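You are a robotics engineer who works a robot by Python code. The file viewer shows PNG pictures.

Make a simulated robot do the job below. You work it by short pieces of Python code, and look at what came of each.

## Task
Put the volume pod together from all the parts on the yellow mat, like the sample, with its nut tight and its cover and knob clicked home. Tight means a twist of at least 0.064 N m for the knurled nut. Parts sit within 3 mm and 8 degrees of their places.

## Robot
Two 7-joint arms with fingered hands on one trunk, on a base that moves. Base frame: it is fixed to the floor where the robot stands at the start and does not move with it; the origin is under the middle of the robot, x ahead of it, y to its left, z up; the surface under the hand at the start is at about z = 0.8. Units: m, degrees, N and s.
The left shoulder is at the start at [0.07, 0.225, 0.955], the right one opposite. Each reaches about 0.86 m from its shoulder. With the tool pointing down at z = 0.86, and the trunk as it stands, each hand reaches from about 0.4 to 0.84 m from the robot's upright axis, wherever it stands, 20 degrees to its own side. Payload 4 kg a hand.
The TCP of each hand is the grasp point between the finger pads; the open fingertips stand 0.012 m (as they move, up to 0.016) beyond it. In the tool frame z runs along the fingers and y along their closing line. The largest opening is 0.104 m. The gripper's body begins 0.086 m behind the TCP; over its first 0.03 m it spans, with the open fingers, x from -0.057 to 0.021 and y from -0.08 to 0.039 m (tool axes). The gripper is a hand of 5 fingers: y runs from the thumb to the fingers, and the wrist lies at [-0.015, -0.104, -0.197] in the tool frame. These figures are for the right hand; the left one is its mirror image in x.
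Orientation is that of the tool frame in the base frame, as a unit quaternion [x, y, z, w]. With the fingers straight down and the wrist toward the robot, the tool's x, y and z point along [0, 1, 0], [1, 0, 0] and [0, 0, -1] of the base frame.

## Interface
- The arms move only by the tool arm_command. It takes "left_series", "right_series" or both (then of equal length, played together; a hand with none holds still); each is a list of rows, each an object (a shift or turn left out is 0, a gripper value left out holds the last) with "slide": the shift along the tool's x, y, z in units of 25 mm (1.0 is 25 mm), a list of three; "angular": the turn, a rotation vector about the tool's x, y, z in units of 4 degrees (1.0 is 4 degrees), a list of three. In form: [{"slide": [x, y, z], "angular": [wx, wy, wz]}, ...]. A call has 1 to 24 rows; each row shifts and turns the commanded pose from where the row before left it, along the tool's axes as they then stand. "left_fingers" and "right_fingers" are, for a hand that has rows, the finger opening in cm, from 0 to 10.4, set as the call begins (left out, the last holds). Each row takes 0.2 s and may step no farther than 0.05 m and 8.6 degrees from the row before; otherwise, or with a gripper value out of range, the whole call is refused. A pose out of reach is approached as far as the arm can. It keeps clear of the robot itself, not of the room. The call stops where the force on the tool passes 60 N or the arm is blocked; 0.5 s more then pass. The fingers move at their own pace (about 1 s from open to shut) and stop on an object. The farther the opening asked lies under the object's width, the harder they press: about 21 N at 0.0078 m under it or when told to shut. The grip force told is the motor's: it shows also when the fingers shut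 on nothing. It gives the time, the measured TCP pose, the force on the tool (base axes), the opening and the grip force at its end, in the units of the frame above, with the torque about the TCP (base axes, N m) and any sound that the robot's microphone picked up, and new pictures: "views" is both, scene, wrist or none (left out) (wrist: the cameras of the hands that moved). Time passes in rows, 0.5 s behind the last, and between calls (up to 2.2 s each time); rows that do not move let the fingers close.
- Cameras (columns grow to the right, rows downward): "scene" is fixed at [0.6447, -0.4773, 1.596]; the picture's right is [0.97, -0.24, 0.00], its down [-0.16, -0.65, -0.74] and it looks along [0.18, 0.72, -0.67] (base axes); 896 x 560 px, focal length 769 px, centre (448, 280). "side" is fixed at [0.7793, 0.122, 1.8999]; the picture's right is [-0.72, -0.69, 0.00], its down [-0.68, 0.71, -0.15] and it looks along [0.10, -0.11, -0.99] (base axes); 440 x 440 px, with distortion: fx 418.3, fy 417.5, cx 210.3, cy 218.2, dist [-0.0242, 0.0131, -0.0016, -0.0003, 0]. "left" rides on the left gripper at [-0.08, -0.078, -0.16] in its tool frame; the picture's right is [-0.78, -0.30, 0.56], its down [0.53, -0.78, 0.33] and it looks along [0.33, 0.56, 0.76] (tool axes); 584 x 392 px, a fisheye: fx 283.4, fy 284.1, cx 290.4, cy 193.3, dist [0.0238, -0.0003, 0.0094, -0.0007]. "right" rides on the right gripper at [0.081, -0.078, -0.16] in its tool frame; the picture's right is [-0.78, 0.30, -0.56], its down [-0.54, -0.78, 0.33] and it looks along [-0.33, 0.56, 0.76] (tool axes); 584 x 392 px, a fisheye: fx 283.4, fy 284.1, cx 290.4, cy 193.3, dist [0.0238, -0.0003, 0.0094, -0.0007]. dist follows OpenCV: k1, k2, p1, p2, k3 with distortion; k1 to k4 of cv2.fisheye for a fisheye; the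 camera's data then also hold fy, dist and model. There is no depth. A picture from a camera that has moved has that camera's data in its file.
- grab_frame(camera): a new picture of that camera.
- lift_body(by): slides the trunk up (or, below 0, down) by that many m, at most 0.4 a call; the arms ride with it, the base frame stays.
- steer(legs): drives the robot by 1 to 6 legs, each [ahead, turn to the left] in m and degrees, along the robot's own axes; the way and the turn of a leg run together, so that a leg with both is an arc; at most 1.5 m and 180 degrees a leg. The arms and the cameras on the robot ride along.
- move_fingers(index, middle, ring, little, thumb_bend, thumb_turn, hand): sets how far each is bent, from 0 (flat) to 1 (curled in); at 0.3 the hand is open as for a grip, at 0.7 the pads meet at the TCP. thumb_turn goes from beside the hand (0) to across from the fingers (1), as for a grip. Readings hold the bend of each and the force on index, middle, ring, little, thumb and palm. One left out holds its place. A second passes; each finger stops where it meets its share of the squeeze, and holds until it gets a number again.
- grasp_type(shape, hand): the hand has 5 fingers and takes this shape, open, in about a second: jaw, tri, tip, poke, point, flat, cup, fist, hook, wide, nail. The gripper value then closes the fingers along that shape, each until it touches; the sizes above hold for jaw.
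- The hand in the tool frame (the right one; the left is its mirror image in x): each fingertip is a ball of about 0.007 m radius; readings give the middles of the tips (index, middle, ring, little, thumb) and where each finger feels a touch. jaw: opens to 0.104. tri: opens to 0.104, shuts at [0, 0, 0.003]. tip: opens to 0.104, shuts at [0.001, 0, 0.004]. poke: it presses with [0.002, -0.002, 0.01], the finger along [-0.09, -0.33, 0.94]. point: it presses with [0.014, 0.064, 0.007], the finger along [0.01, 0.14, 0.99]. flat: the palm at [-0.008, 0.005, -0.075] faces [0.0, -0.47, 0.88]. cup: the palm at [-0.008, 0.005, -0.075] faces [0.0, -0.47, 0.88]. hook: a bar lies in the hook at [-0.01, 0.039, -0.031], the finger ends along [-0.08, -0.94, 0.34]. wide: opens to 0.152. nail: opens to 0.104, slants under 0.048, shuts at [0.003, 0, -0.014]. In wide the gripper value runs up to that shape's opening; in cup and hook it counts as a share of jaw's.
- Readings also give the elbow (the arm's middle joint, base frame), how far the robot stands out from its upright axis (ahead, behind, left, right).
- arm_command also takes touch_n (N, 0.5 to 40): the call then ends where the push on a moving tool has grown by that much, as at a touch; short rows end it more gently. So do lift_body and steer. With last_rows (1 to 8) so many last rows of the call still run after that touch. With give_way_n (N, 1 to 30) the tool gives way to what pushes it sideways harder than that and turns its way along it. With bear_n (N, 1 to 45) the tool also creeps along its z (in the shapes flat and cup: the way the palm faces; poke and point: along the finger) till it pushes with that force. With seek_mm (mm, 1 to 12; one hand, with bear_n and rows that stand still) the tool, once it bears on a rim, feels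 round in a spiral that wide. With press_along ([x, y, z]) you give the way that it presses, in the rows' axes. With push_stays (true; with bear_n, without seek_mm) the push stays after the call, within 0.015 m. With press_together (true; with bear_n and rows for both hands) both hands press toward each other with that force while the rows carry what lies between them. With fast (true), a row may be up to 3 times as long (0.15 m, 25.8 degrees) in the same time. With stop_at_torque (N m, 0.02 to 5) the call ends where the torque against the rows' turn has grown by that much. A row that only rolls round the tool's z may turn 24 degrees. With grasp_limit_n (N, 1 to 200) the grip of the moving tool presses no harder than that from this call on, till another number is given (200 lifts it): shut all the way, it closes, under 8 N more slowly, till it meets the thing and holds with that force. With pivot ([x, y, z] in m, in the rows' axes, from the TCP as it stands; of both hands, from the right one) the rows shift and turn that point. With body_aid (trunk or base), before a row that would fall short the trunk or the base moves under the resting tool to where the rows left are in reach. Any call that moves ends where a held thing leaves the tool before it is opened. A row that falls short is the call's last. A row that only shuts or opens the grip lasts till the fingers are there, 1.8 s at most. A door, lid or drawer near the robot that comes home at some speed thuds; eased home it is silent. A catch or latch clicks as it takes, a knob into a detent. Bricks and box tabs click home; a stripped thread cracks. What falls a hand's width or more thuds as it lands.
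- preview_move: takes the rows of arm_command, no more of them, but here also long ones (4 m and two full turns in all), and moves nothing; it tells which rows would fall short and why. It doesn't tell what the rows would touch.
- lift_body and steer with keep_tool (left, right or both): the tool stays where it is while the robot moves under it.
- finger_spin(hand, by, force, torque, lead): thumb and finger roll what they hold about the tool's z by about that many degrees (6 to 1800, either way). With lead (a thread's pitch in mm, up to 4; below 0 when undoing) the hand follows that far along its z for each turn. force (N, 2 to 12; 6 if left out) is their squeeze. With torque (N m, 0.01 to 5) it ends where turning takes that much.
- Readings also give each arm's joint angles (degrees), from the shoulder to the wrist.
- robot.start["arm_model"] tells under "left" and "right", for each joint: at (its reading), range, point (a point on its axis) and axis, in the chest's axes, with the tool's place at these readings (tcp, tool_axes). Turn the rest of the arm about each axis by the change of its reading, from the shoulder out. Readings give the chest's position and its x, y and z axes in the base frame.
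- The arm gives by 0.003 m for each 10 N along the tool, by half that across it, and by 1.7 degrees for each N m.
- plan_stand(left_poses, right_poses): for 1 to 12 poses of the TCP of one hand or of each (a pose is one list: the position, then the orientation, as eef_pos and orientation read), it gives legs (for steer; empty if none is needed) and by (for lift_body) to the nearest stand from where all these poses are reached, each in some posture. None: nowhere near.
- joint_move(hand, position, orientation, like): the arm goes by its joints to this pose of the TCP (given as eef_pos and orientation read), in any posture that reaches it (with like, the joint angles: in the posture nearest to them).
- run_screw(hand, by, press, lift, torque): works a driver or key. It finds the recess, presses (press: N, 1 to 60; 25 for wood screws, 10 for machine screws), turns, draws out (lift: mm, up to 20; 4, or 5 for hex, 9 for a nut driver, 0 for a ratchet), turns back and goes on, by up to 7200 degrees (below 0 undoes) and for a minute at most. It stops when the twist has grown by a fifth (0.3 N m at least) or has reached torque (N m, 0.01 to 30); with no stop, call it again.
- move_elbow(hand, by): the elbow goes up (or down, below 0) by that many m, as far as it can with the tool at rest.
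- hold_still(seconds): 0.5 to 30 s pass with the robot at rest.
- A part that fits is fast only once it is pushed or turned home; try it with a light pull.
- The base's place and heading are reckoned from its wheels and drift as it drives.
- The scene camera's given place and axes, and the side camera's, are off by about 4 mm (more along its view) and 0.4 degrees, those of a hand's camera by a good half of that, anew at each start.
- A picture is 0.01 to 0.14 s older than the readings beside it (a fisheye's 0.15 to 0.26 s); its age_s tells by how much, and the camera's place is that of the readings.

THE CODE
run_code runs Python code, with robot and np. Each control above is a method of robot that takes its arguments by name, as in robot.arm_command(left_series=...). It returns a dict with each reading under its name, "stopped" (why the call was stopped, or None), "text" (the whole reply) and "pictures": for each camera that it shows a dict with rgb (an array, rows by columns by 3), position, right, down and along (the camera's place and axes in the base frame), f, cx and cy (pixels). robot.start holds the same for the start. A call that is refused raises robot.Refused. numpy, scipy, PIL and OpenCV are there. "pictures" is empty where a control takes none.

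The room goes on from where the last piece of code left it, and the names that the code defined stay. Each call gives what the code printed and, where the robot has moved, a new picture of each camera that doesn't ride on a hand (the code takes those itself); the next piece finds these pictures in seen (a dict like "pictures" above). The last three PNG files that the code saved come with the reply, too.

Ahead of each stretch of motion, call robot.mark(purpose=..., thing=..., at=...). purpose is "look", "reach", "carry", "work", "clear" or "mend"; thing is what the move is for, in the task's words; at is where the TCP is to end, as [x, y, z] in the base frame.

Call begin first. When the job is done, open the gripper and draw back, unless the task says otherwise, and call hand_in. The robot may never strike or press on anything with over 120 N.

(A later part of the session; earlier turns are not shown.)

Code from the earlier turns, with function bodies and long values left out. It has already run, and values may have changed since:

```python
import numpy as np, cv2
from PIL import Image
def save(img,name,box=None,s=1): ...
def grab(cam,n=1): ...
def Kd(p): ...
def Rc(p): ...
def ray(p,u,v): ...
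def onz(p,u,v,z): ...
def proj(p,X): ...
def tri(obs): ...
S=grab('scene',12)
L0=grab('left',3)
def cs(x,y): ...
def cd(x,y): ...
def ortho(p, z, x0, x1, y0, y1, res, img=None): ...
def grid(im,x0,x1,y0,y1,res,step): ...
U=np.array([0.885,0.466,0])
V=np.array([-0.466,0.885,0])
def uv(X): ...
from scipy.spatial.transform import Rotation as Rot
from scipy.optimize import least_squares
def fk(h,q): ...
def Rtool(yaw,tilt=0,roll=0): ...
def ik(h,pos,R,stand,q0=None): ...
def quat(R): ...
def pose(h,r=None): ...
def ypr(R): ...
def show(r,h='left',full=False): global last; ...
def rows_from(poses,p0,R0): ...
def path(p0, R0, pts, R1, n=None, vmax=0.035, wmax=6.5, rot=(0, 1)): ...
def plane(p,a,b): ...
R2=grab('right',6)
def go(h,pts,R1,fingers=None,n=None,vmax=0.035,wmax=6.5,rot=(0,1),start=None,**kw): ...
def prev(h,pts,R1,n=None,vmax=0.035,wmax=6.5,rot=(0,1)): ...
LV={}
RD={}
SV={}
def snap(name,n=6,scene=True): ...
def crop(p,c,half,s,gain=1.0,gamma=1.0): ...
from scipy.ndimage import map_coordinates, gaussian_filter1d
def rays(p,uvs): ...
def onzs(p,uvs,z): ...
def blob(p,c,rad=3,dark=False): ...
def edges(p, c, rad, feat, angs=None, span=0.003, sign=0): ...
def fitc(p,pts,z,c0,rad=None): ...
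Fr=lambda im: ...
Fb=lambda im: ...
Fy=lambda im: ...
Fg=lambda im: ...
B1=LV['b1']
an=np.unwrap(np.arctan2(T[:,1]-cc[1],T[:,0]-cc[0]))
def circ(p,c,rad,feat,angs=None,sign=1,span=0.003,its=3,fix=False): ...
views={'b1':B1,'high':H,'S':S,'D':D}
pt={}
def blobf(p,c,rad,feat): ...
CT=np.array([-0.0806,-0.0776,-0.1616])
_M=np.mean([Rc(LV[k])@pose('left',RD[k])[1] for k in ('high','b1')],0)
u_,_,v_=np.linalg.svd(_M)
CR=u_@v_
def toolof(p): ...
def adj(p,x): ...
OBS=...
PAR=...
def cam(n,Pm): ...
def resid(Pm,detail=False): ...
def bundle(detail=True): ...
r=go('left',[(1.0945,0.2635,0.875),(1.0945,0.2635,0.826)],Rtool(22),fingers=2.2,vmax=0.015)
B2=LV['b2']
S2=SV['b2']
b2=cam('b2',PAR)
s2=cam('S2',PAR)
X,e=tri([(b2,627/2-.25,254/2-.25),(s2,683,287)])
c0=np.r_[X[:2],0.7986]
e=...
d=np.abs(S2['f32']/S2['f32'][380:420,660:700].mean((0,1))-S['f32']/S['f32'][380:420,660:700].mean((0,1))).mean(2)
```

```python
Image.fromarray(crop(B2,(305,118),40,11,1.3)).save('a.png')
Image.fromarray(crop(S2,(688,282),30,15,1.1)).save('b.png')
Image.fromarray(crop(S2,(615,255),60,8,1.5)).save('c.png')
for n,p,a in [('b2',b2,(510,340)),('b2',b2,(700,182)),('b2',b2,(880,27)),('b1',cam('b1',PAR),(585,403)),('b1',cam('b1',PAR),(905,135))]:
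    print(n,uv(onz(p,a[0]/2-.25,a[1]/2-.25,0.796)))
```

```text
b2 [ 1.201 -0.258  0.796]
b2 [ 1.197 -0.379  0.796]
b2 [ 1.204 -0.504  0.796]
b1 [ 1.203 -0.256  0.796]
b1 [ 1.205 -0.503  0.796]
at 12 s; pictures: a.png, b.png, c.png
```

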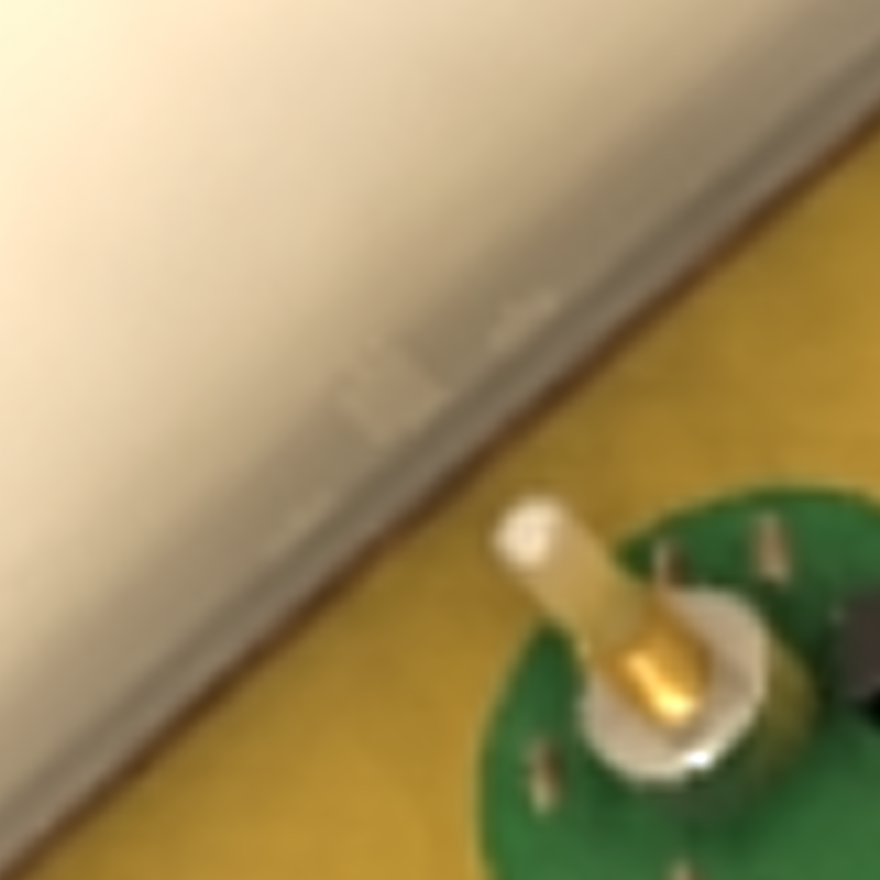

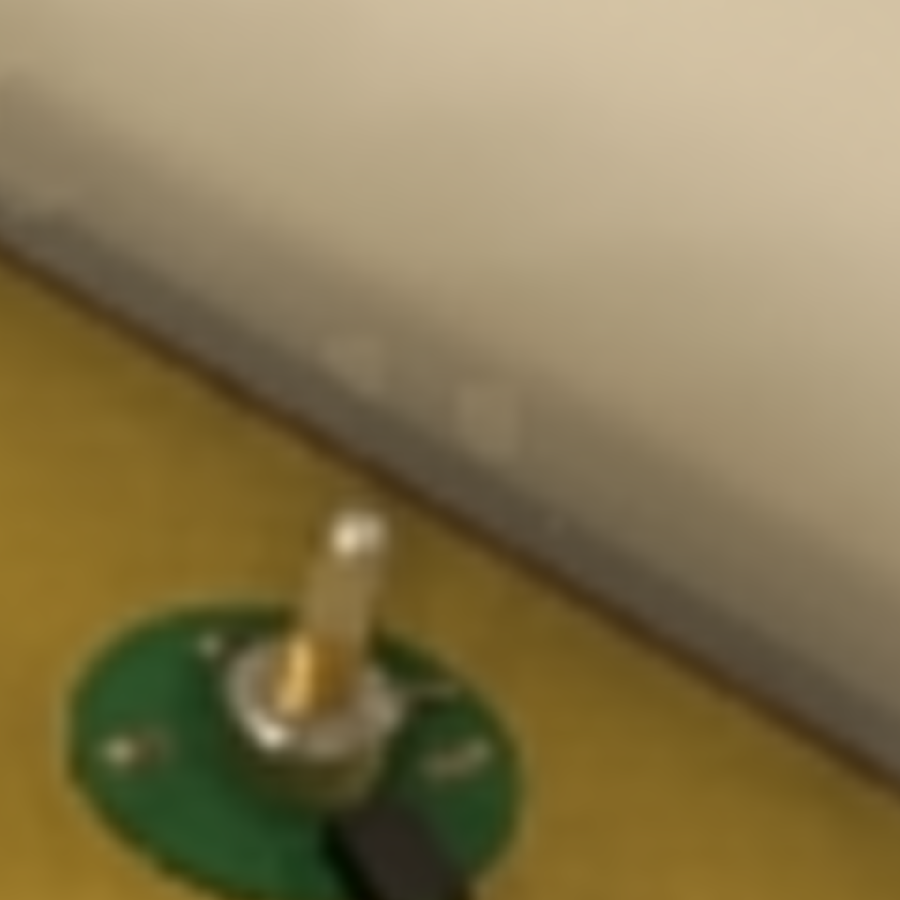

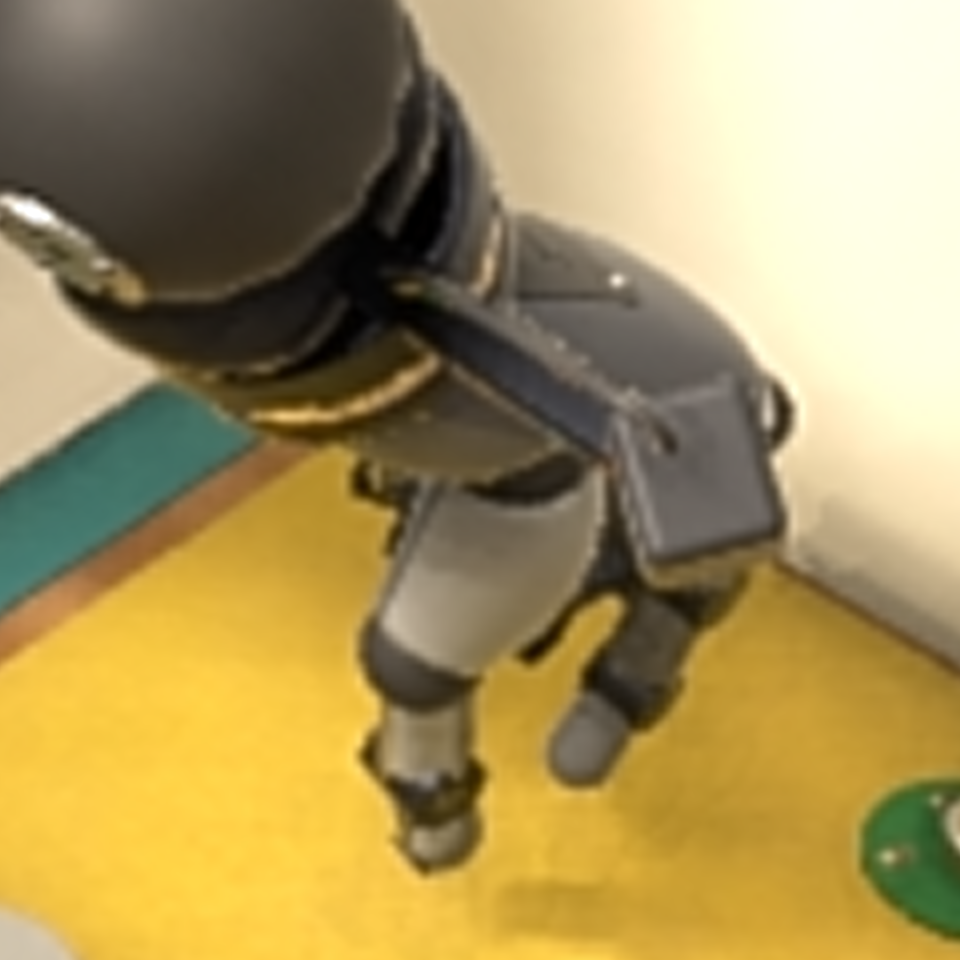

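```python
from PIL import ImageDraw
out=[]
for n,p in [('b2',b2),('b1',cam('b1',PAR)),('high',cam('high',PAR)),('S',cam('S',PAR)),('D',cam('D',PAR)),('R2',R2),('L0',L0)]:
    us=np.arange(1.19,1.24,0.0005); prof=[]
    for v in np.arange(-0.50,-0.42,0.002):
        q=proj(p,us[:,None]*U+v*V+[0,0,0.796]); prof.append([map_coordinates(p['f32'][...,c],[q[:,1],q[:,0]],order=1) for c in range(3)])
    prof=np.mean(prof,0); el=np.degrees(np.arctan2(p['position'][2]-.796,1.203-p['position']@U))
    print(n,round(el,1),prof[2][14:80:2].round().astype(int))
t,R=toolof(B2)
def tool_plane(p,px,x,t,R):
    r_=R.T@ray(p,*px); o=R.T@(p['position']-t); return o+r_*(x-o[0])/r_[0]
for a in [(527,348),(543,372),(572,402),(445,292),(462,312)]:
    print('L',[tool_plane(b2,(a[0]/2-.25,a[1]/2-.25),x,t,R) for x in (0,-0.008)])
for a in [(748,590),(793,405),(683,680)]:
    print('S',[tool_plane(s2,(555+a[0]/8,195+a[1]/8),x,t,R) for x in (0,-0.008)])
D2=grab('side',8)
Image.fromarray(crop(D2,(75,232),35,13,1.5)).save('a.png')
```

```text
b2 43.4 [ 41  40  40  41  42  38  30  30  45  72  91  96  94  94  97 101 103 104 104 105 106 108 111 114 117 121 124 127 128 130 131 132 133]
b1 53.9 [ 49  48  48  47  48  49  44  36  33  38  56  86 109 116 115 115 117 120 122 123 125 127 129 131 134 136 138 140 141 141 142 142 142]
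high 58.2 [ 52  52  52  52  52  50  47  43  43  50  65  85 103 116 125 130 133 136 137 139 140 142 144 146 148 151 153 155 157 159 160 161 162]
S 43.2 [ 47  46  46  45  45  47  49  50  48  43  42  53  73  93 105 110 111 112 114 118 122 126 127 128 130 131 133 134 135 136 137 137 139]
D 67.6 [ 56  56  55  56  57  57  54  46  38  34  36  47  68  94 116 129 135 139 143 147 152 155 158 162 165 168 170 172 174 175 176 177 177]
R2 56.3 [ 60  60  59  58  58  57  56  55  54  54  54  54  54  54  54  53  52  52  54  59  67  78  90 101 110 116 122 126 129 133 136 140 143]
L0 27.5 [ 66  68  69  70  72  74  76  80  83  87  92  97 102 106 111 115 119 123 126 129 132 134 135 137 138 143 144 145 146 147 148 149 150]
L [array([ 0.    ,  0.0596, -0.012 ]), array([-0.008 ,  0.0459, -0.0268])]
L [array([ 0.    ,  0.0504, -0.0057]), array([-0.008 ,  0.0376, -0.0212])]
L [array([0.    , 0.0419, 0.0096]), array([-0.008 ,  0.0299, -0.0074])]
L [array([ 0.    ,  0.0629, -0.0554]), array([-0.008 ,  0.0489, -0.0659])]
L [array([ 0.    ,  0.0574, -0.0483]), array([-0.008 ,  0.0439, -0.0595])]
S [array([ 0.    ,  0.0582, -0.0155]), array([-0.008 ,  0.0464, -0.0274])]
S [array([ 0.    ,  0.0581, -0.0606]), array([-0.008 ,  0.0463, -0.0718])]
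S [array([0.    , 0.0446, 0.    ]), array([-0.008 ,  0.0331, -0.0121])]
at 12 s; pictures: a.png
```

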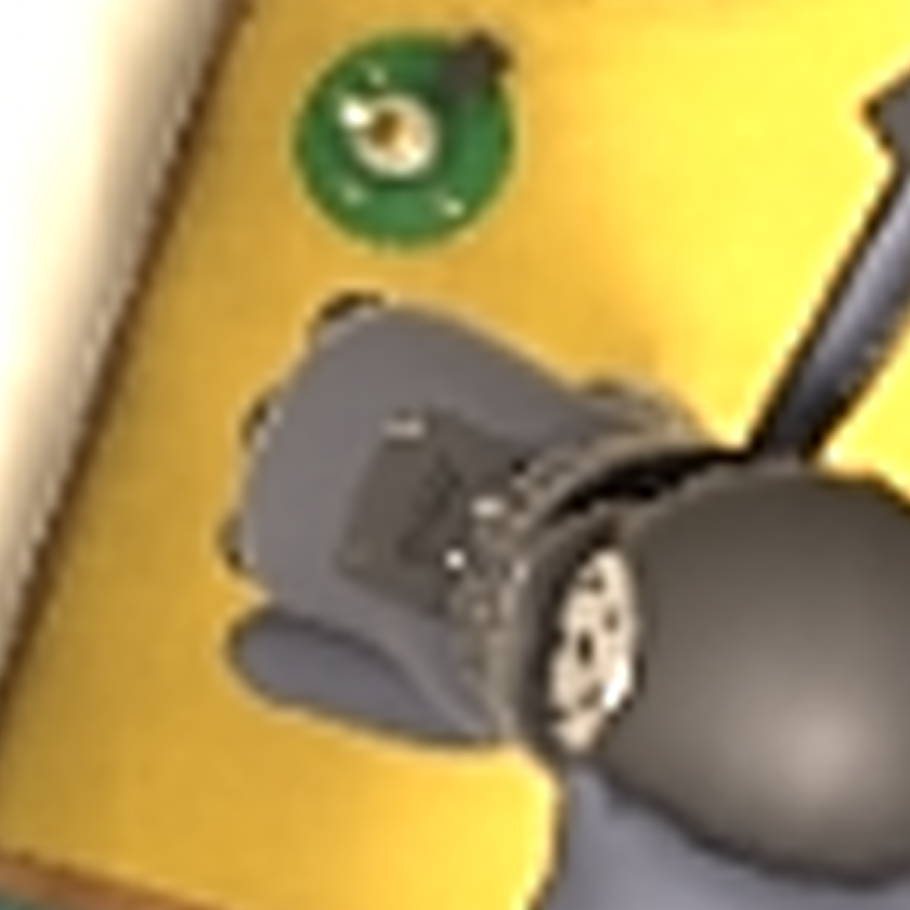

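```python
def ridge(p,c,rad,angs,span=0.0025):
    g=p['f32'].mean(2); out=[]
    for a in angs:
        d=np.array([np.cos(np.radians(a)),np.sin(np.radians(a)),0]); t=np.linspace(-span,span,61)
        q=proj(p,np.array(c)+np.outer(rad+t,d)); v=gaussian_filter1d(map_coordinates(g,[q[:,1],q[:,0]],order=3),3,mode='nearest')
        i=np.argmax(v)
        if 3<i<57: out.append(q[i])
    return np.array(out)
b1=cam('b1',PAR)
ring1=np.array([(140,400),(165,285),(260,170),(350,122),(450,105),(560,135),(660,200),(722,280),(742,380),(735,470),(632,600),(560,640),(440,668),(320,655),(220,595),(160,515)])/12+[401,117]
ring2=np.array([(103,400),(122,300),(185,215),(310,135),(440,110),(560,130),(650,180),(705,245),(730,330),(725,405),(620,545),(540,595),(430,625),(310,620),(190,565),(125,490)])/10+[378,60]
for z in (0.805,0.808,0.811,0.814):
    print(z,fitc(b1,ring1,z,np.array([1.19,.16])),fitc(b2,ring2,z,np.array([1.19,.16])))
OBS+=[('circ','b1','ring',ring1),('circ','b2','ring',ring2)]
PAR['ring']=np.array([1.192,0.161,0.81,0.024])
tk2=np.array([blob(B2,q,5) for q in proj(b2,np.c_[1.0478+0.0242*np.cos(an),0.1338+0.0242*np.sin(an),np.full(11,0.8087)])])
OBS+=[('ticks','b2','cover',tk2),('circ','b2','cover',circ(b2,PAR['cover'][:3],0.0287,Fr)[3]),('pt','b2','screw',blobf(B2,(441,30),6,Fb)),('pt','b2','hole',blob(B2,(505,297.5),10,True))]
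PAR['board2']=np.array([1.182,0.2445,0.7986,0.0224])
for n,p in (('b2',b2),('S2',s2)):
    OBS.append(('circ',n,'board2',circ(p,PAR['board2'][:3],0.0223,Fr,np.r_[np.arange(-60,10,6),np.arange(85,232,6)])[3]))
# fingertips: hand camera, and scene camera
ft=RD['b2']['left_fingertips']
OBS+=[('tip','b2',np.array(ft[0]),np.array([260+32.1,205+20.5])),('tip','b2',np.array(ft[4]),np.array([260+47.2,205+64.4]))]
bundle()
b2=cam('b2',PAR);b1=cam('b1',PAR);s2=cam('S2',PAR)
t,R=toolof(B2); print('tips in scene',(proj(s2,t+np.array(ft)[[0,4]]@R.T)-[588,262])*14,'seen (553,380),(315,520)')
c=PAR['ring']
for p,pts in ((b1,ring1[9:11]),(b2,ring2[9:11])):
    X=onzs(p,pts,c[2])-c[:3]; a=np.degrees(np.arctan2(X[:,1],X[:,0])); print('gap',a,a.mean(),np.linalg.norm(X[0]-X[1]))
jk=np.array([(500,318),(705,250),(728,350),(520,418)])/12+[299,107]
for z in (0.803,0.805,0.807):
    X=onzs(b2,jk,z); d=(X[1]+X[2]-X[0]-X[3]); m=X.mean(0)-PAR['board2'][:3]; print(z,np.degrees(np.arctan2(d[1],d[0])),np.degrees(np.arctan2(m[1],m[0])),np.linalg.norm(X[1]-X[2]),np.linalg.norm((X[1]+X[2])[:2]/2-PAR['board2'][:2]))
print('shaft',tri([(b2,299+170/12,107+235/12),(s2,658+357/15,252+532/15)]))
```

```text
0.805 (array([1.1977, 0.1619, 0.805 ]), np.float64(0.025186151097210865), np.float64(0.16943657565227954)) (array([1.1984, 0.1627, 0.805 ]), np.float64(0.025342262474276893), np.float64(0.1434728498430956))
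0.808 (array([1.1961, 0.1618, 0.808 ]), np.float64(0.024885329285521157), np.float64(0.167472611603596)) (array([1.1959, 0.1626, 0.808 ]), np.float64(0.024919129799582388), np.float64(0.1413264989213736))
0.811 (array([1.1944, 0.1618, 0.811 ]), np.float64(0.024584509996983143), np.float64(0.16550768047801645)) (array([1.1935, 0.1625, 0.811 ]), np.float64(0.024495990497077926), np.float64(0.1391698854984122))
0.814 (array([1.1928, 0.1618, 0.814 ]), np.float64(0.024283693208933775), np.float64(0.16354179971320681)) (array([1.191 , 0.1625, 0.814 ]), np.float64(0.024072844620471327), np.float64(0.1370027699706365))
circ b1 board 0.28
circ b1 cover 0.5
circ high board 0.23
circ S board 0.3
circ D board 0.19
ticks b1 cover 0.64
ticks S cover 0.68
pt b1 screw [0.4 0.9]
pt b1 hole [ 0.5 -1. ]
pt high screw [ 0.1 -2. ]
pt high hole [ 0.6 -1. ]
pt high nuthole [-0.2 -0.8]
pt high knob [-0.  -0.4]
pt S screw [ 0.7 -3.7]
pt S hole [-0.1 -0.6]
pt S nuthole [-0.3  0.1]
pt S knob [-0.6  0.1]
pt D screw [-0.6 -0.3]
pt D hole [ 0.  -0.4]
pt D nuthole [-0.   0.3]
pt D knob [-0.3 -0.3]
pt b1 shaft [-0.5  0.1]
pt S shaft [1.2 0.6]
pt b1 pot [-0.8  0. ]
pt S pot [0.2 0.7]
tip b1  [ 0.3 -0.2]
tip b1  [0.3 2.5]
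circ b1 ring 0.59
circ b2 ring 0.48
ticks b2 cover 0.48
circ b2 cover 2.26
pt b2 screw [0.1 0.7]
pt b2 hole [-0.  -0.2]
circ b2 board2 0.38
circ S2 board2 0.37
tip b2  [ 0.8 -1.6]
tip b2  [-2.2  0.1]
Lc [ 0.0008  0.0004 -0.0006  0.0006 -0.0011 -0.0042] +- [0.0004 0.0005 0.0014 0.0021 0.0016 0.0036]
S [-0.0005 -0.0028 -0.0025  0.0014 -0.001   0.006 ] +- [0.0042 0.0053 0.0052 0.0044 0.0036 0.0057]
D [-0.0014  0.     -0.0021 -0.0022  0.002   0.0067] +- [0.0055 0.0056 0.0045 0.0049 0.0049 0.0044]
board [1.0948 0.2647 0.796  0.0226] +- [0.0006 0.001  0.0017 0.0006]
cover [1.0475 0.134  0.8073 0.0292 0.0242 2.7204] +- [0.0007 0.0009 0.0017 0.0004 0.0002 0.0039]
screw [1.2748 0.1211 0.7959] +- [0.0015 0.001  0.0022]
nuthole [0.9811 0.0268 0.8026] +- [0.0011 0.0012 0.0024]
knob [0.9794 0.241  0.8172] +- [0.0008 0.0012 0.0022]
hs [0.8267 0.8044] +- [0.0017 0.0018]
ring [1.1946 0.162  0.8099 0.0246] +- [0.0013 0.0009 0.0021 0.0008]
board2 [1.1836 0.2452 0.796  0.0225] +- [0.0013 0.0012 0.0022 0.0009]
tips in scene [[564.6717 377.26  ]
 [314.4916 498.7029]] seen (553,380),(315,520)
gap [-123.0677 -153.8945] -138.48111349806163 0.013330069605213836
gap [-120.5618 -153.638 ] -137.0998689217878 0.014159658279537569
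0.803 -88.72621609627915 -92.78451104546171 0.008474237426534133 0.02862665028302333
0.805 -88.72621609627885 -96.47358045978368 0.008381231026804969 0.02935299490129001
0.807 -88.7262160962794 -99.87297162692691 0.008288224627075801 0.030144699694380876
shaft (array([1.1833, 0.245 , 0.8275]), [array([-0.13, -0.18]), array([-0.07,  0.06])])
at 12 s; pictures: none, as the robot has not moved
```

```python
def cur(h='left'):
    return pose(h)
robot.mark(purpose='reach',thing='green board of the volume pod',at=[1.1835,0.245,0.823])
tgt=np.array([1.1835,0.245,0.823]); pre=tgt-0.012*U+[0,0,0.026]
r=go('left',[(1.11,0.258,0.865),pre+[-0.02,0,0.015],pre],Rtool(28,4),fingers=1.7,vmax=0.02,start=toolof(B2))
print(r['left_fingertips'])
snap('b3',8); B3=LV['b3']; views['b3']=B3
print(toolof(B3)[0],ypr(toolof(B3)[1]),pre)
save(B3['rgb'],'a.png',None,2)
D3=grab('side',6); Image.fromarray(crop(D3,(70,210),40,11,1.2)).save('b.png')
```

```text
t 13.6 stop None | pos [1.1732 0.2388 0.8514] ypr [27.74  3.6   0.03] F [-0.3, -0.1, 0.2] M [0.02, -0.02, 0.03] w 0.0148 grip 0.1 [0.1, 0.1, 0.1, 0.0, 0.1, 0.0]
   ["left joints allow a turn about the tool's z of: [130.0, -90.0]"]
[[0.0001, 0.0148, 0.004], [0.0087, -0.004, -0.0476], [0.0248, -0.0067, -0.0557], [0.0363, -0.0083, -0.062], [-0.0004, -0.016, 0.002]]
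[1.1719 0.2389 0.849 ] [27.65  3.78 -0.07] [1.1729 0.2394 0.849 ]
at 14 s; pictures: scene, side, a.png, b.png
```

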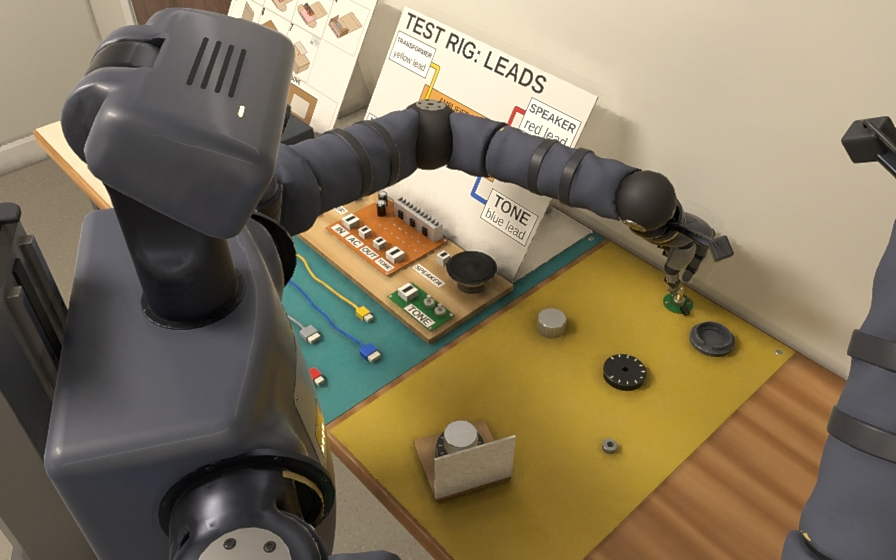

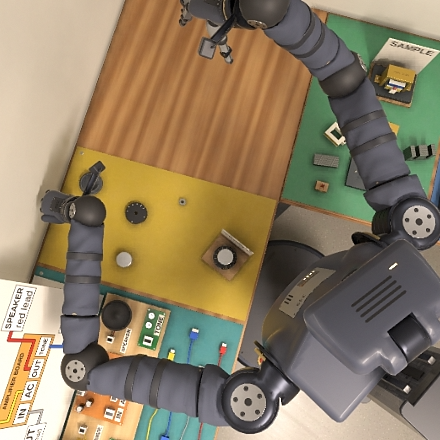

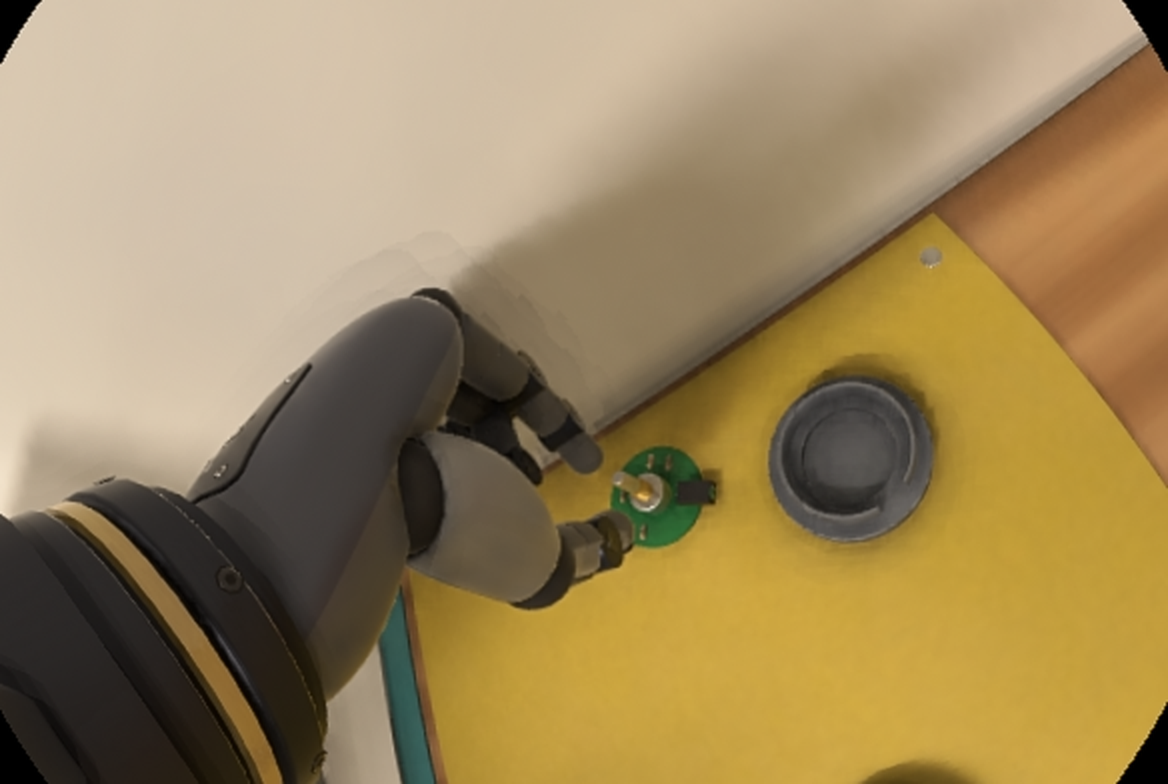

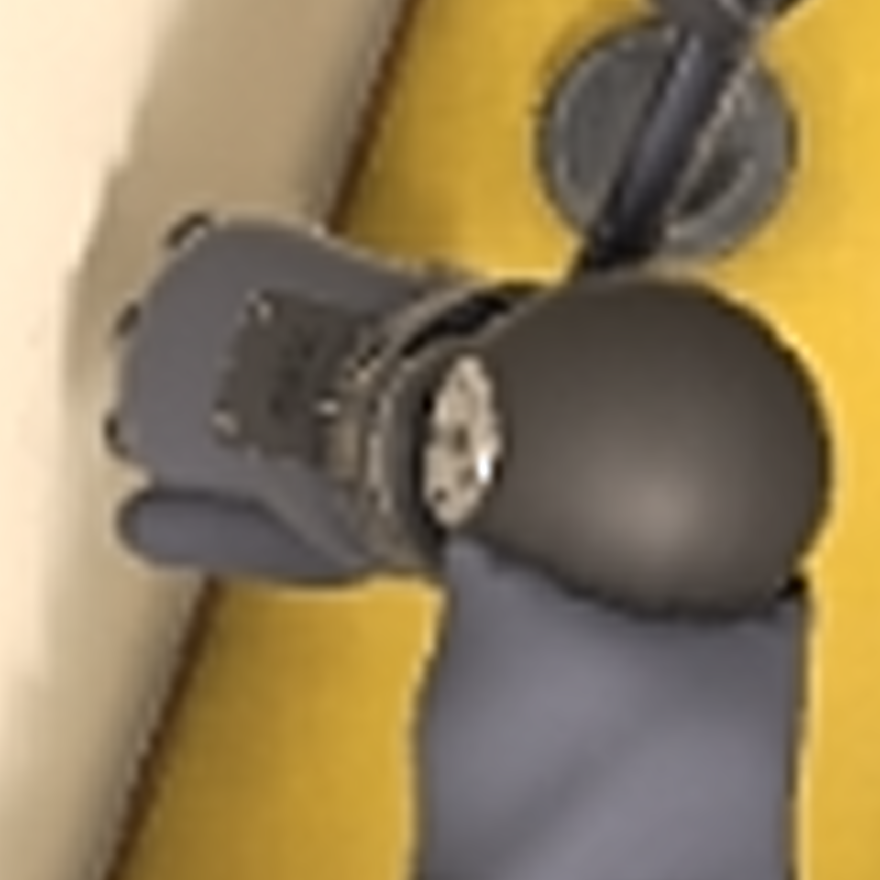

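```python
for i in range(3): print(robot.grab_frame(camera='left')['pictures']['left']['position'])
PAR['v_b3']=np.zeros(6); b3=cam('b3',PAR)
c,rr,e,pts=circ(b3,PAR['board2'][:3],0.0223,Fr,np.r_[np.arange(-60,45,5),np.arange(175,240,5)]); print(c,rr,e)
OBS.append(('circ','b3','board2',pts))
OBS.append(('pt','b3','screw',blobf(B3,(465,128),7,Fb)))
Image.fromarray(crop(B3,(320,248),45,10,1.3)).save('a.png')
Image.fromarray(crop(B3,(425,229),46,10,1.9)).save('b.png')
print(proj(b3,np.r_[PAR['board2'][:2],0.8275]),(proj(b3,np.r_[PAR['board2'][:2],0.8275])-[275,203])*10)
```

```text
[1.1312 0.1268 1.0052]
[1.1312 0.1268 1.0052]
[1.1312 0.1268 1.0052]
[1.1826 0.2436 0.796 ] 0.022557025198187485 0.11335730322600476
[[306.3206 237.2727]] [[313.206  342.7271]]
at 14 s; pictures: a.png, b.png
```

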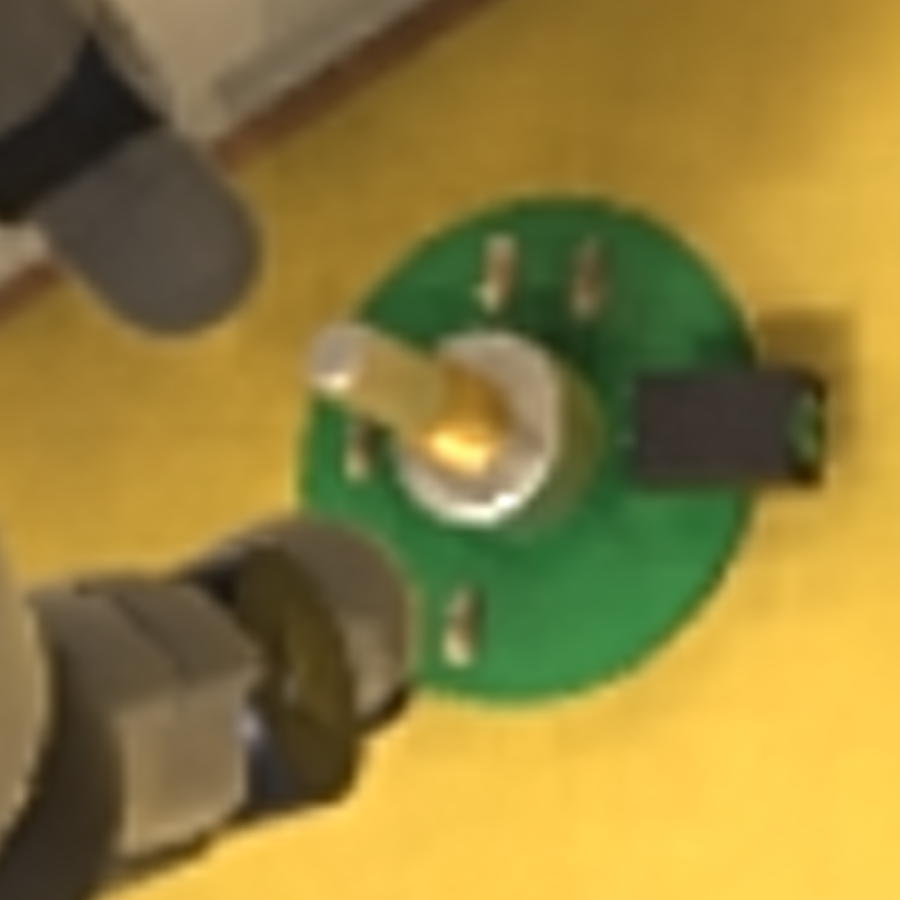

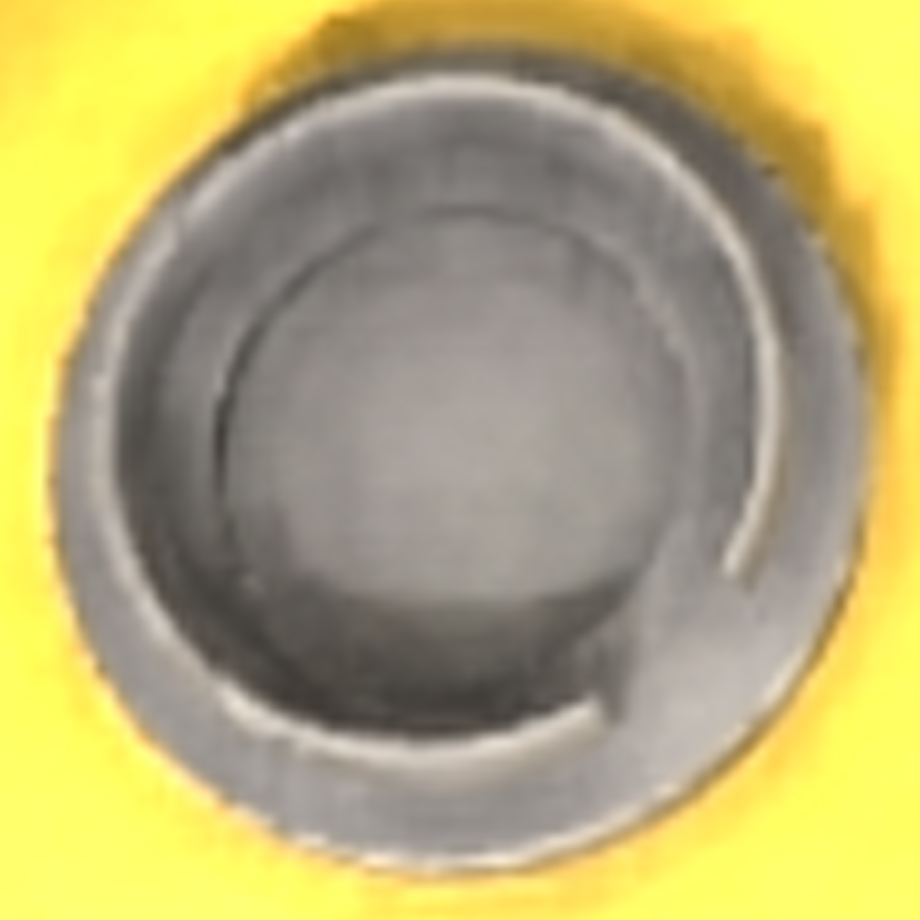

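```python
ring3=ridge(b3,PAR['ring'][:3]+[-0.001,-0.001,0],0.0246,np.r_[np.arange(-118,204,8)],0.002)
print(fitc(b3,ring3,0.81,PAR['ring'][:2]))
OBS+=[('circ','b3','ring',ring3),('pt','b3','shaft2',np.array([275+34.3,203+35.8])),('pt','b2','shaft2',np.array([299+170/12,107+235/12])),('pt','S2','shaft2',np.array([658+357/15,252+532/15]))]
ft=RD['b3']['left_fingertips']
OBS+=[('tip','b3',np.array(ft[0]),np.array([275+17.4,203+25.2])),('tip','b3',np.array(ft[4]),np.array([275+31.0,203+62.5]))]
OBS=[o for o in OBS if not (o[0]=='pt' and o[1]=='S' and o[2]=='screw') and not (o[0]=='circ' and o[1]=='b2' and o[2]=='cover')]
def resid(Pm,detail=False):
    out=[];C={n:cam(n,Pm) for n in views}
    for kind,n,o,pts in OBS:
        p=C[n]
        if kind=='circ':
            c=Pm[o]; X=onzs(p,pts,c[2]); sc=p['f']/np.linalg.norm(c[:3]-p['position']); d=(np.linalg.norm(X[:,:2]-c[:2],axis=1)-c[3])*sc
            e=(d-0.7*np.mean(d))/0.6
        elif kind=='ticks':
            c=Pm[o]; a=c[5]+np.radians(-45-27*np.arange(11)); e=(proj(p,np.c_[c[0]+c[4]*np.cos(a),c[1]+c[4]*np.sin(a),np.full(11,c[2])])-pts).ravel()/(0.3 if n[0]!='S' else 0.9)
        elif kind=='tip':
            t,R=toolof(views[n]); q=adj(views[n],Pm['Lc']); e=(proj(q,t+R@o)[0]-pts)/0.8
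        else:
            X={'hole':Pm['cover'][:3],'shaft':np.r_[Pm['board'][:2],Pm['hs'][0]],'shaft2':np.r_[Pm['board2'][:2],Pm['hs'][0]],'pot':np.r_[Pm['board'][:2],Pm['hs'][1]]}.get(o)
            if X is None: X=Pm[o][:3]
            e=(proj(p,X)[0]-pts)/(0.35)
        if detail and np.sqrt(np.mean(e**2))>0.9: print(kind,n,o if isinstance(o,str) else '',np.round(e,1) if len(e)<4 else np.round(np.sqrt(np.mean(e**2)),2))
        out.append(e)
    out+=[Pm['Lc']/np.r_[[.0015]*3,[.003]*3],Pm['S']/np.r_[[.008]*3,[.007]*3],Pm['D']/np.r_[[.008]*3,[.007]*3],(Pm['board'][2:]-Pm['board2'][2:])/0.0001]
    out+=[Pm[k]/np.r_[[.0006]*3,[.001]*3] for k in Pm if k.startswith('v_')]
    return np.concatenate(out)
bundle()
for k in PAR:
    if k.startswith('v_'): print(k,Rc(views[k[2:]]).T@PAR[k][:3],PAR[k][3:])
def truetool(n):
    q=adj(views[n],PAR['v_'+n]); return toolof(q)
for n in ('b1','b2','b3'): print(n,truetool(n)[0],toolof(views[n])[0],pose('left',RD[n])[0])
b3=cam('b3',PAR); c=PAR['ring']
X=onzs(b3,np.array([(733,575),(598,708)])/10+[379,183],c[2])-c[:3]; a=np.degrees(np.arctan2(X[:,1],X[:,0])); print('gap',a,a.mean(),np.linalg.norm(X[0]-X[1]))
jk=np.array([(637,372),(790,370),(790,484),(637,484)])/10+[275,203]
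for z in (0.801,0.803):
    X=onzs(b3,jk,z); d=(X[1]+X[2]-X[0]-X[3]); m=X.mean(0)-PAR['board2'][:3]; print(z,np.degrees(np.arctan2(d[1],d[0])),np.degrees(np.arctan2(m[1],m[0])),np.linalg.norm(X[1]-X[2]))
```

```text
(array([1.1928, 0.1603, 0.81  ]), np.float64(0.02457784904604602), np.float64(0.0862023929576513))
pt high screw [-0.1 -2. ]
tip b1  [0.7 1.8]
tip b2  [ 0.8 -1.3]
pt b3 shaft2 [-1.9 -0.7]
Lc [-0.0001  0.0007 -0.0003 -0.0001 -0.0045 -0.004 ] +- [0.0006 0.0005 0.0013 0.0021 0.0024 0.0035]
S [ 0.0012 -0.0009  0.0006 -0.001  -0.0004  0.0024] +- [0.0039 0.0049 0.0048 0.0043 0.0033 0.0038]
D [-0.0014  0.0004 -0.0007 -0.0025  0.0015  0.0055] +- [0.0055 0.0056 0.0044 0.005  0.0049 0.0042]
board [1.0941 0.2635 0.7973 0.0224] +- [0.0006 0.0011 0.0017 0.0002]
cover [1.0469 0.1336 0.8084 0.0288 0.0242 2.7191] +- [0.0008 0.001  0.0017 0.0003 0.0001 0.0038]
screw [1.2736 0.1202 0.7974] +- [0.0017 0.0011 0.0024]
nuthole [0.9802 0.0264 0.8043] +- [0.0011 0.0012 0.0024]
knob [0.9791 0.24   0.8187] +- [0.0009 0.0013 0.0021]
hs [0.8279 0.8057] +- [0.0017 0.0019]
ring [1.192  0.1613 0.8132 0.0242] +- [0.0009 0.001  0.0018 0.0002]
board2 [1.1825 0.244  0.7973 0.0224] +- [0.0008 0.0011 0.0017 0.0002]
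v_b1 [-0.0006 -0.0002 -0.0006] [ 0.0003 -0.0004 -0.0003]
v_high [0.0002 0.     0.0002] [-0.0003  0.0003  0.0005]
v_b2 [-0.0003 -0.0009  0.0007] [-0.0003 -0.0007 -0.0004]
v_b3 [ 0.0004  0.0013 -0.0002] [0.0002 0.0004 0.    ]
b1 [1.1034 0.2644 0.8946] [1.104  0.2647 0.8952] [1.1034 0.2651 0.8956]
b2 [1.0931 0.2617 0.8244] [1.0934 0.2627 0.8237] [1.0938 0.2618 0.8255]
b3 [1.1722 0.2402 0.8488] [1.1719 0.2389 0.849 ] [1.1732 0.2388 0.8514]
gap [-122.7009 -152.1358] -137.4183500934765 0.012516572797637402
0.801 -91.85959648556036 -89.40199473386248 0.00937770459137379
0.803 -91.85959648556029 -90.8698541281779 0.009285774268227635
at 14 s; pictures: none, as the robot has not moved
```

```python
t0,R0t=truetool('b3'); Rg=Rtool(28,4)
tgt=np.r_[PAR['board2'][:2],0.8208]-Rg@np.array([-0.0002,-0.0006,0.003])
robot.mark(purpose='reach',thing='green board of the volume pod',at=tgt.tolist())
r=go('left',[tgt+[0,0,0.024],tgt+[0,0,0.018],tgt],Rg,start=(t0,R0t),n=8,touch_n=3)
print(r['left_fingertips'],tgt)
snap('b4',8); B4=LV['b4']
print(toolof(B4)[0],ypr(toolof(B4)[1]))
t,R=toolof(B4); b4=adj(B4,PAR['Lc'])
c,rr,e,pts=circ(b4,PAR['board2'][:3],0.0223,Fr,np.r_[np.arange(-60,45,5),np.arange(175,240,5)]); print(c,rr,e,'in tool',R.T@(np.r_[c[:2],0.8208]-t))
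Image.fromarray(crop(B4,(310,250),50,9,1.3)).save('a.png')
Image.fromarray(crop(SV['b4'],(680,290),30,14,1.3)).save('b.png')
```

```text
t 15.6 stop None | pos [1.1853 0.2428 0.8243] ypr [28.09  3.79  0.14] F [0.3, 0.2, 0.4] M [-0.01, 0.03, 0.0] w 0.0148 grip 0.1 [0.1, 0.0, 0.0, 0.0, 0.0, 0.1]
   ["left joints allow a turn about the tool's z of: [120.0, -90.0]"]
[[0.0001, 0.0148, 0.004], [0.0087, -0.004, -0.0476], [0.0248, -0.0067, -0.0557], [0.0363, -0.0083, -0.062], [-0.0004, -0.016, 0.002]] [1.1828 0.2443 0.8238]
[1.1843 0.244  0.8249] [28.04  3.92  0.24]
[1.1832 0.2447 0.7973] 0.02246093881207699 0.14645475266071745 in tool [ 0.0011 -0.0008  0.0041]
at 16 s; pictures: scene, side, a.png, b.png
```

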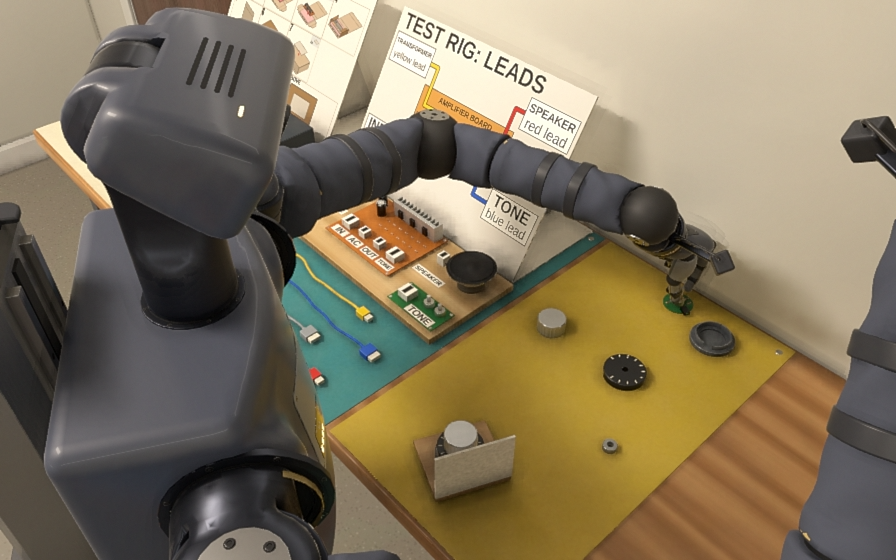

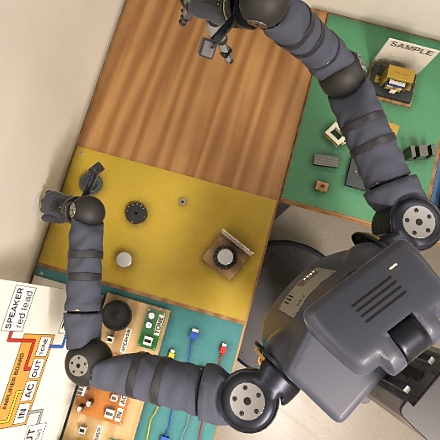

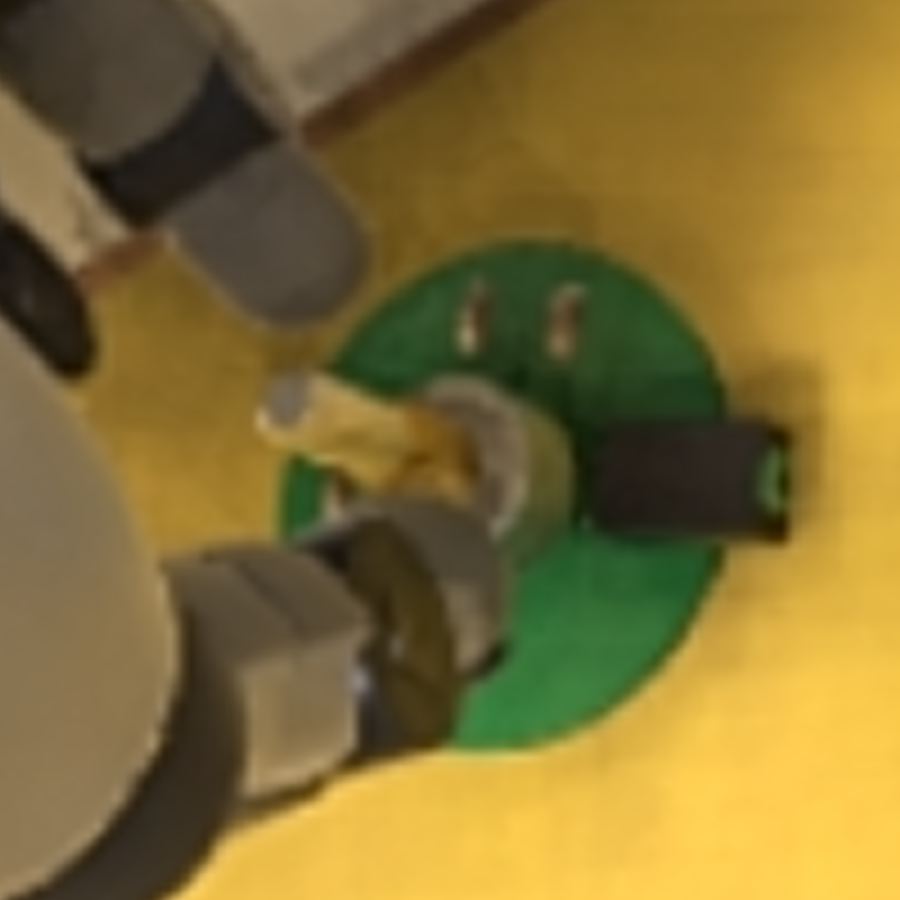

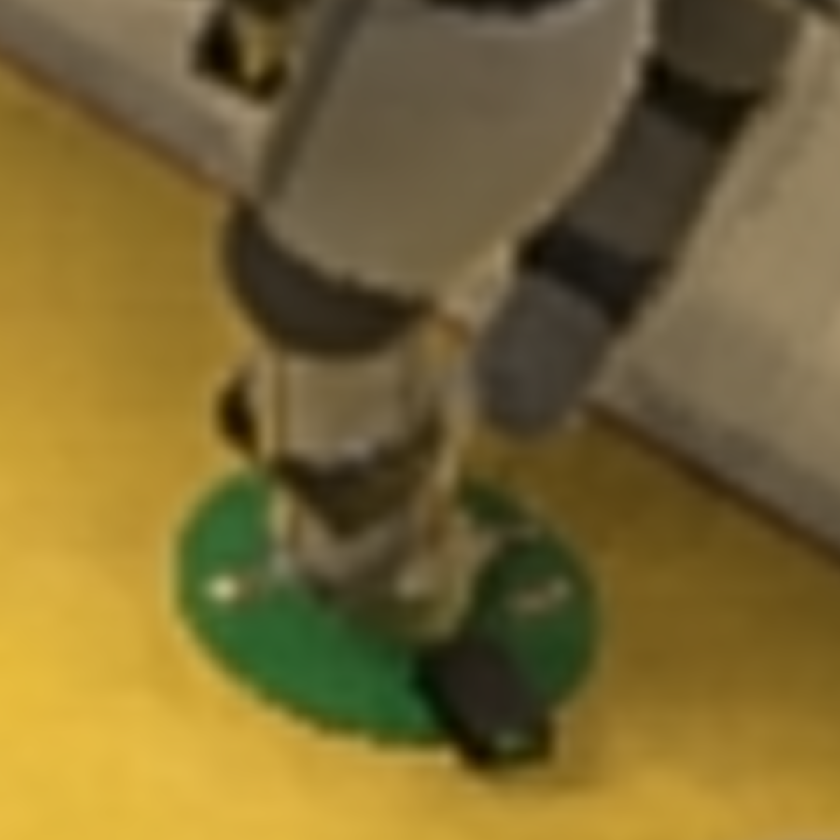

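```python
Z=dict(slide=[0,0,0],angular=[0,0,0])
r=robot.arm_command(left_series=[dict(slide=[0.0012/0.025,0,0.0007/0.025])]); show(r)
r=robot.arm_command(left_series=[Z,Z],left_fingers=0,grasp_limit_n=7.5); show(r); print(r['left_fingertips'])
snap('b5',8); B5=LV['b5']
t,R=toolof(B5); b5=adj(B5,PAR['Lc']); print(t,ypr(R))
c,rr,e,pts=circ(b5,PAR['board2'][:3],0.0223,Fr,np.r_[np.arange(-60,45,5),np.arange(175,240,5)]); print(c,rr,e,'in tool',R.T@(c-t))
Image.fromarray(crop(B5,(310,250),50,9,1.3)).save('a.png')
Image.fromarray(crop(SV['b5'],(680,290),30,14,1.3)).save('b.png')
```

```text
t 16.0 stop None | pos [1.1838 0.2444 0.8241] ypr [28.25  3.79  0.13] F [0.3, 0.5, -0.4] M [-0.05, -0.02, -0.01] w 0.0148 grip 0.2 [0.0, 0.0, 0.0, 0.1, 0.0, 0.0]
   ["left joints allow a turn about the tool's z of: [120.0, -90.0]"]
t 17.5 stop None | pos [1.1836 0.2444 0.8241] ypr [28.25  3.79  0.13] F [0.2, -0.4, -0.6] M [0.01, 0.0, -0.01] w 0.0025 grip 5.3 [6.6, 0.0, 0.0, 0.0, 6.6, 0.0]
   ["left joints allow a turn about the tool's z of: [120.0, -90.0]"]
[[-0.001, 0.0068, 0.0047], [0.0091, -0.0036, -0.053], [0.0252, -0.0072, -0.0613], [0.0362, -0.0074, -0.0668], [0.0007, -0.0092, 0.0031]]
[1.1831 0.2445 0.8234] [27.99  3.94  0.12]
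[1.1847 0.2446 0.7973] 0.02245677715993788 0.15696212079212984 in tool [-0.0007 -0.0003  0.0261]
at 18 s; pictures: scene, side, a.png, b.png
```

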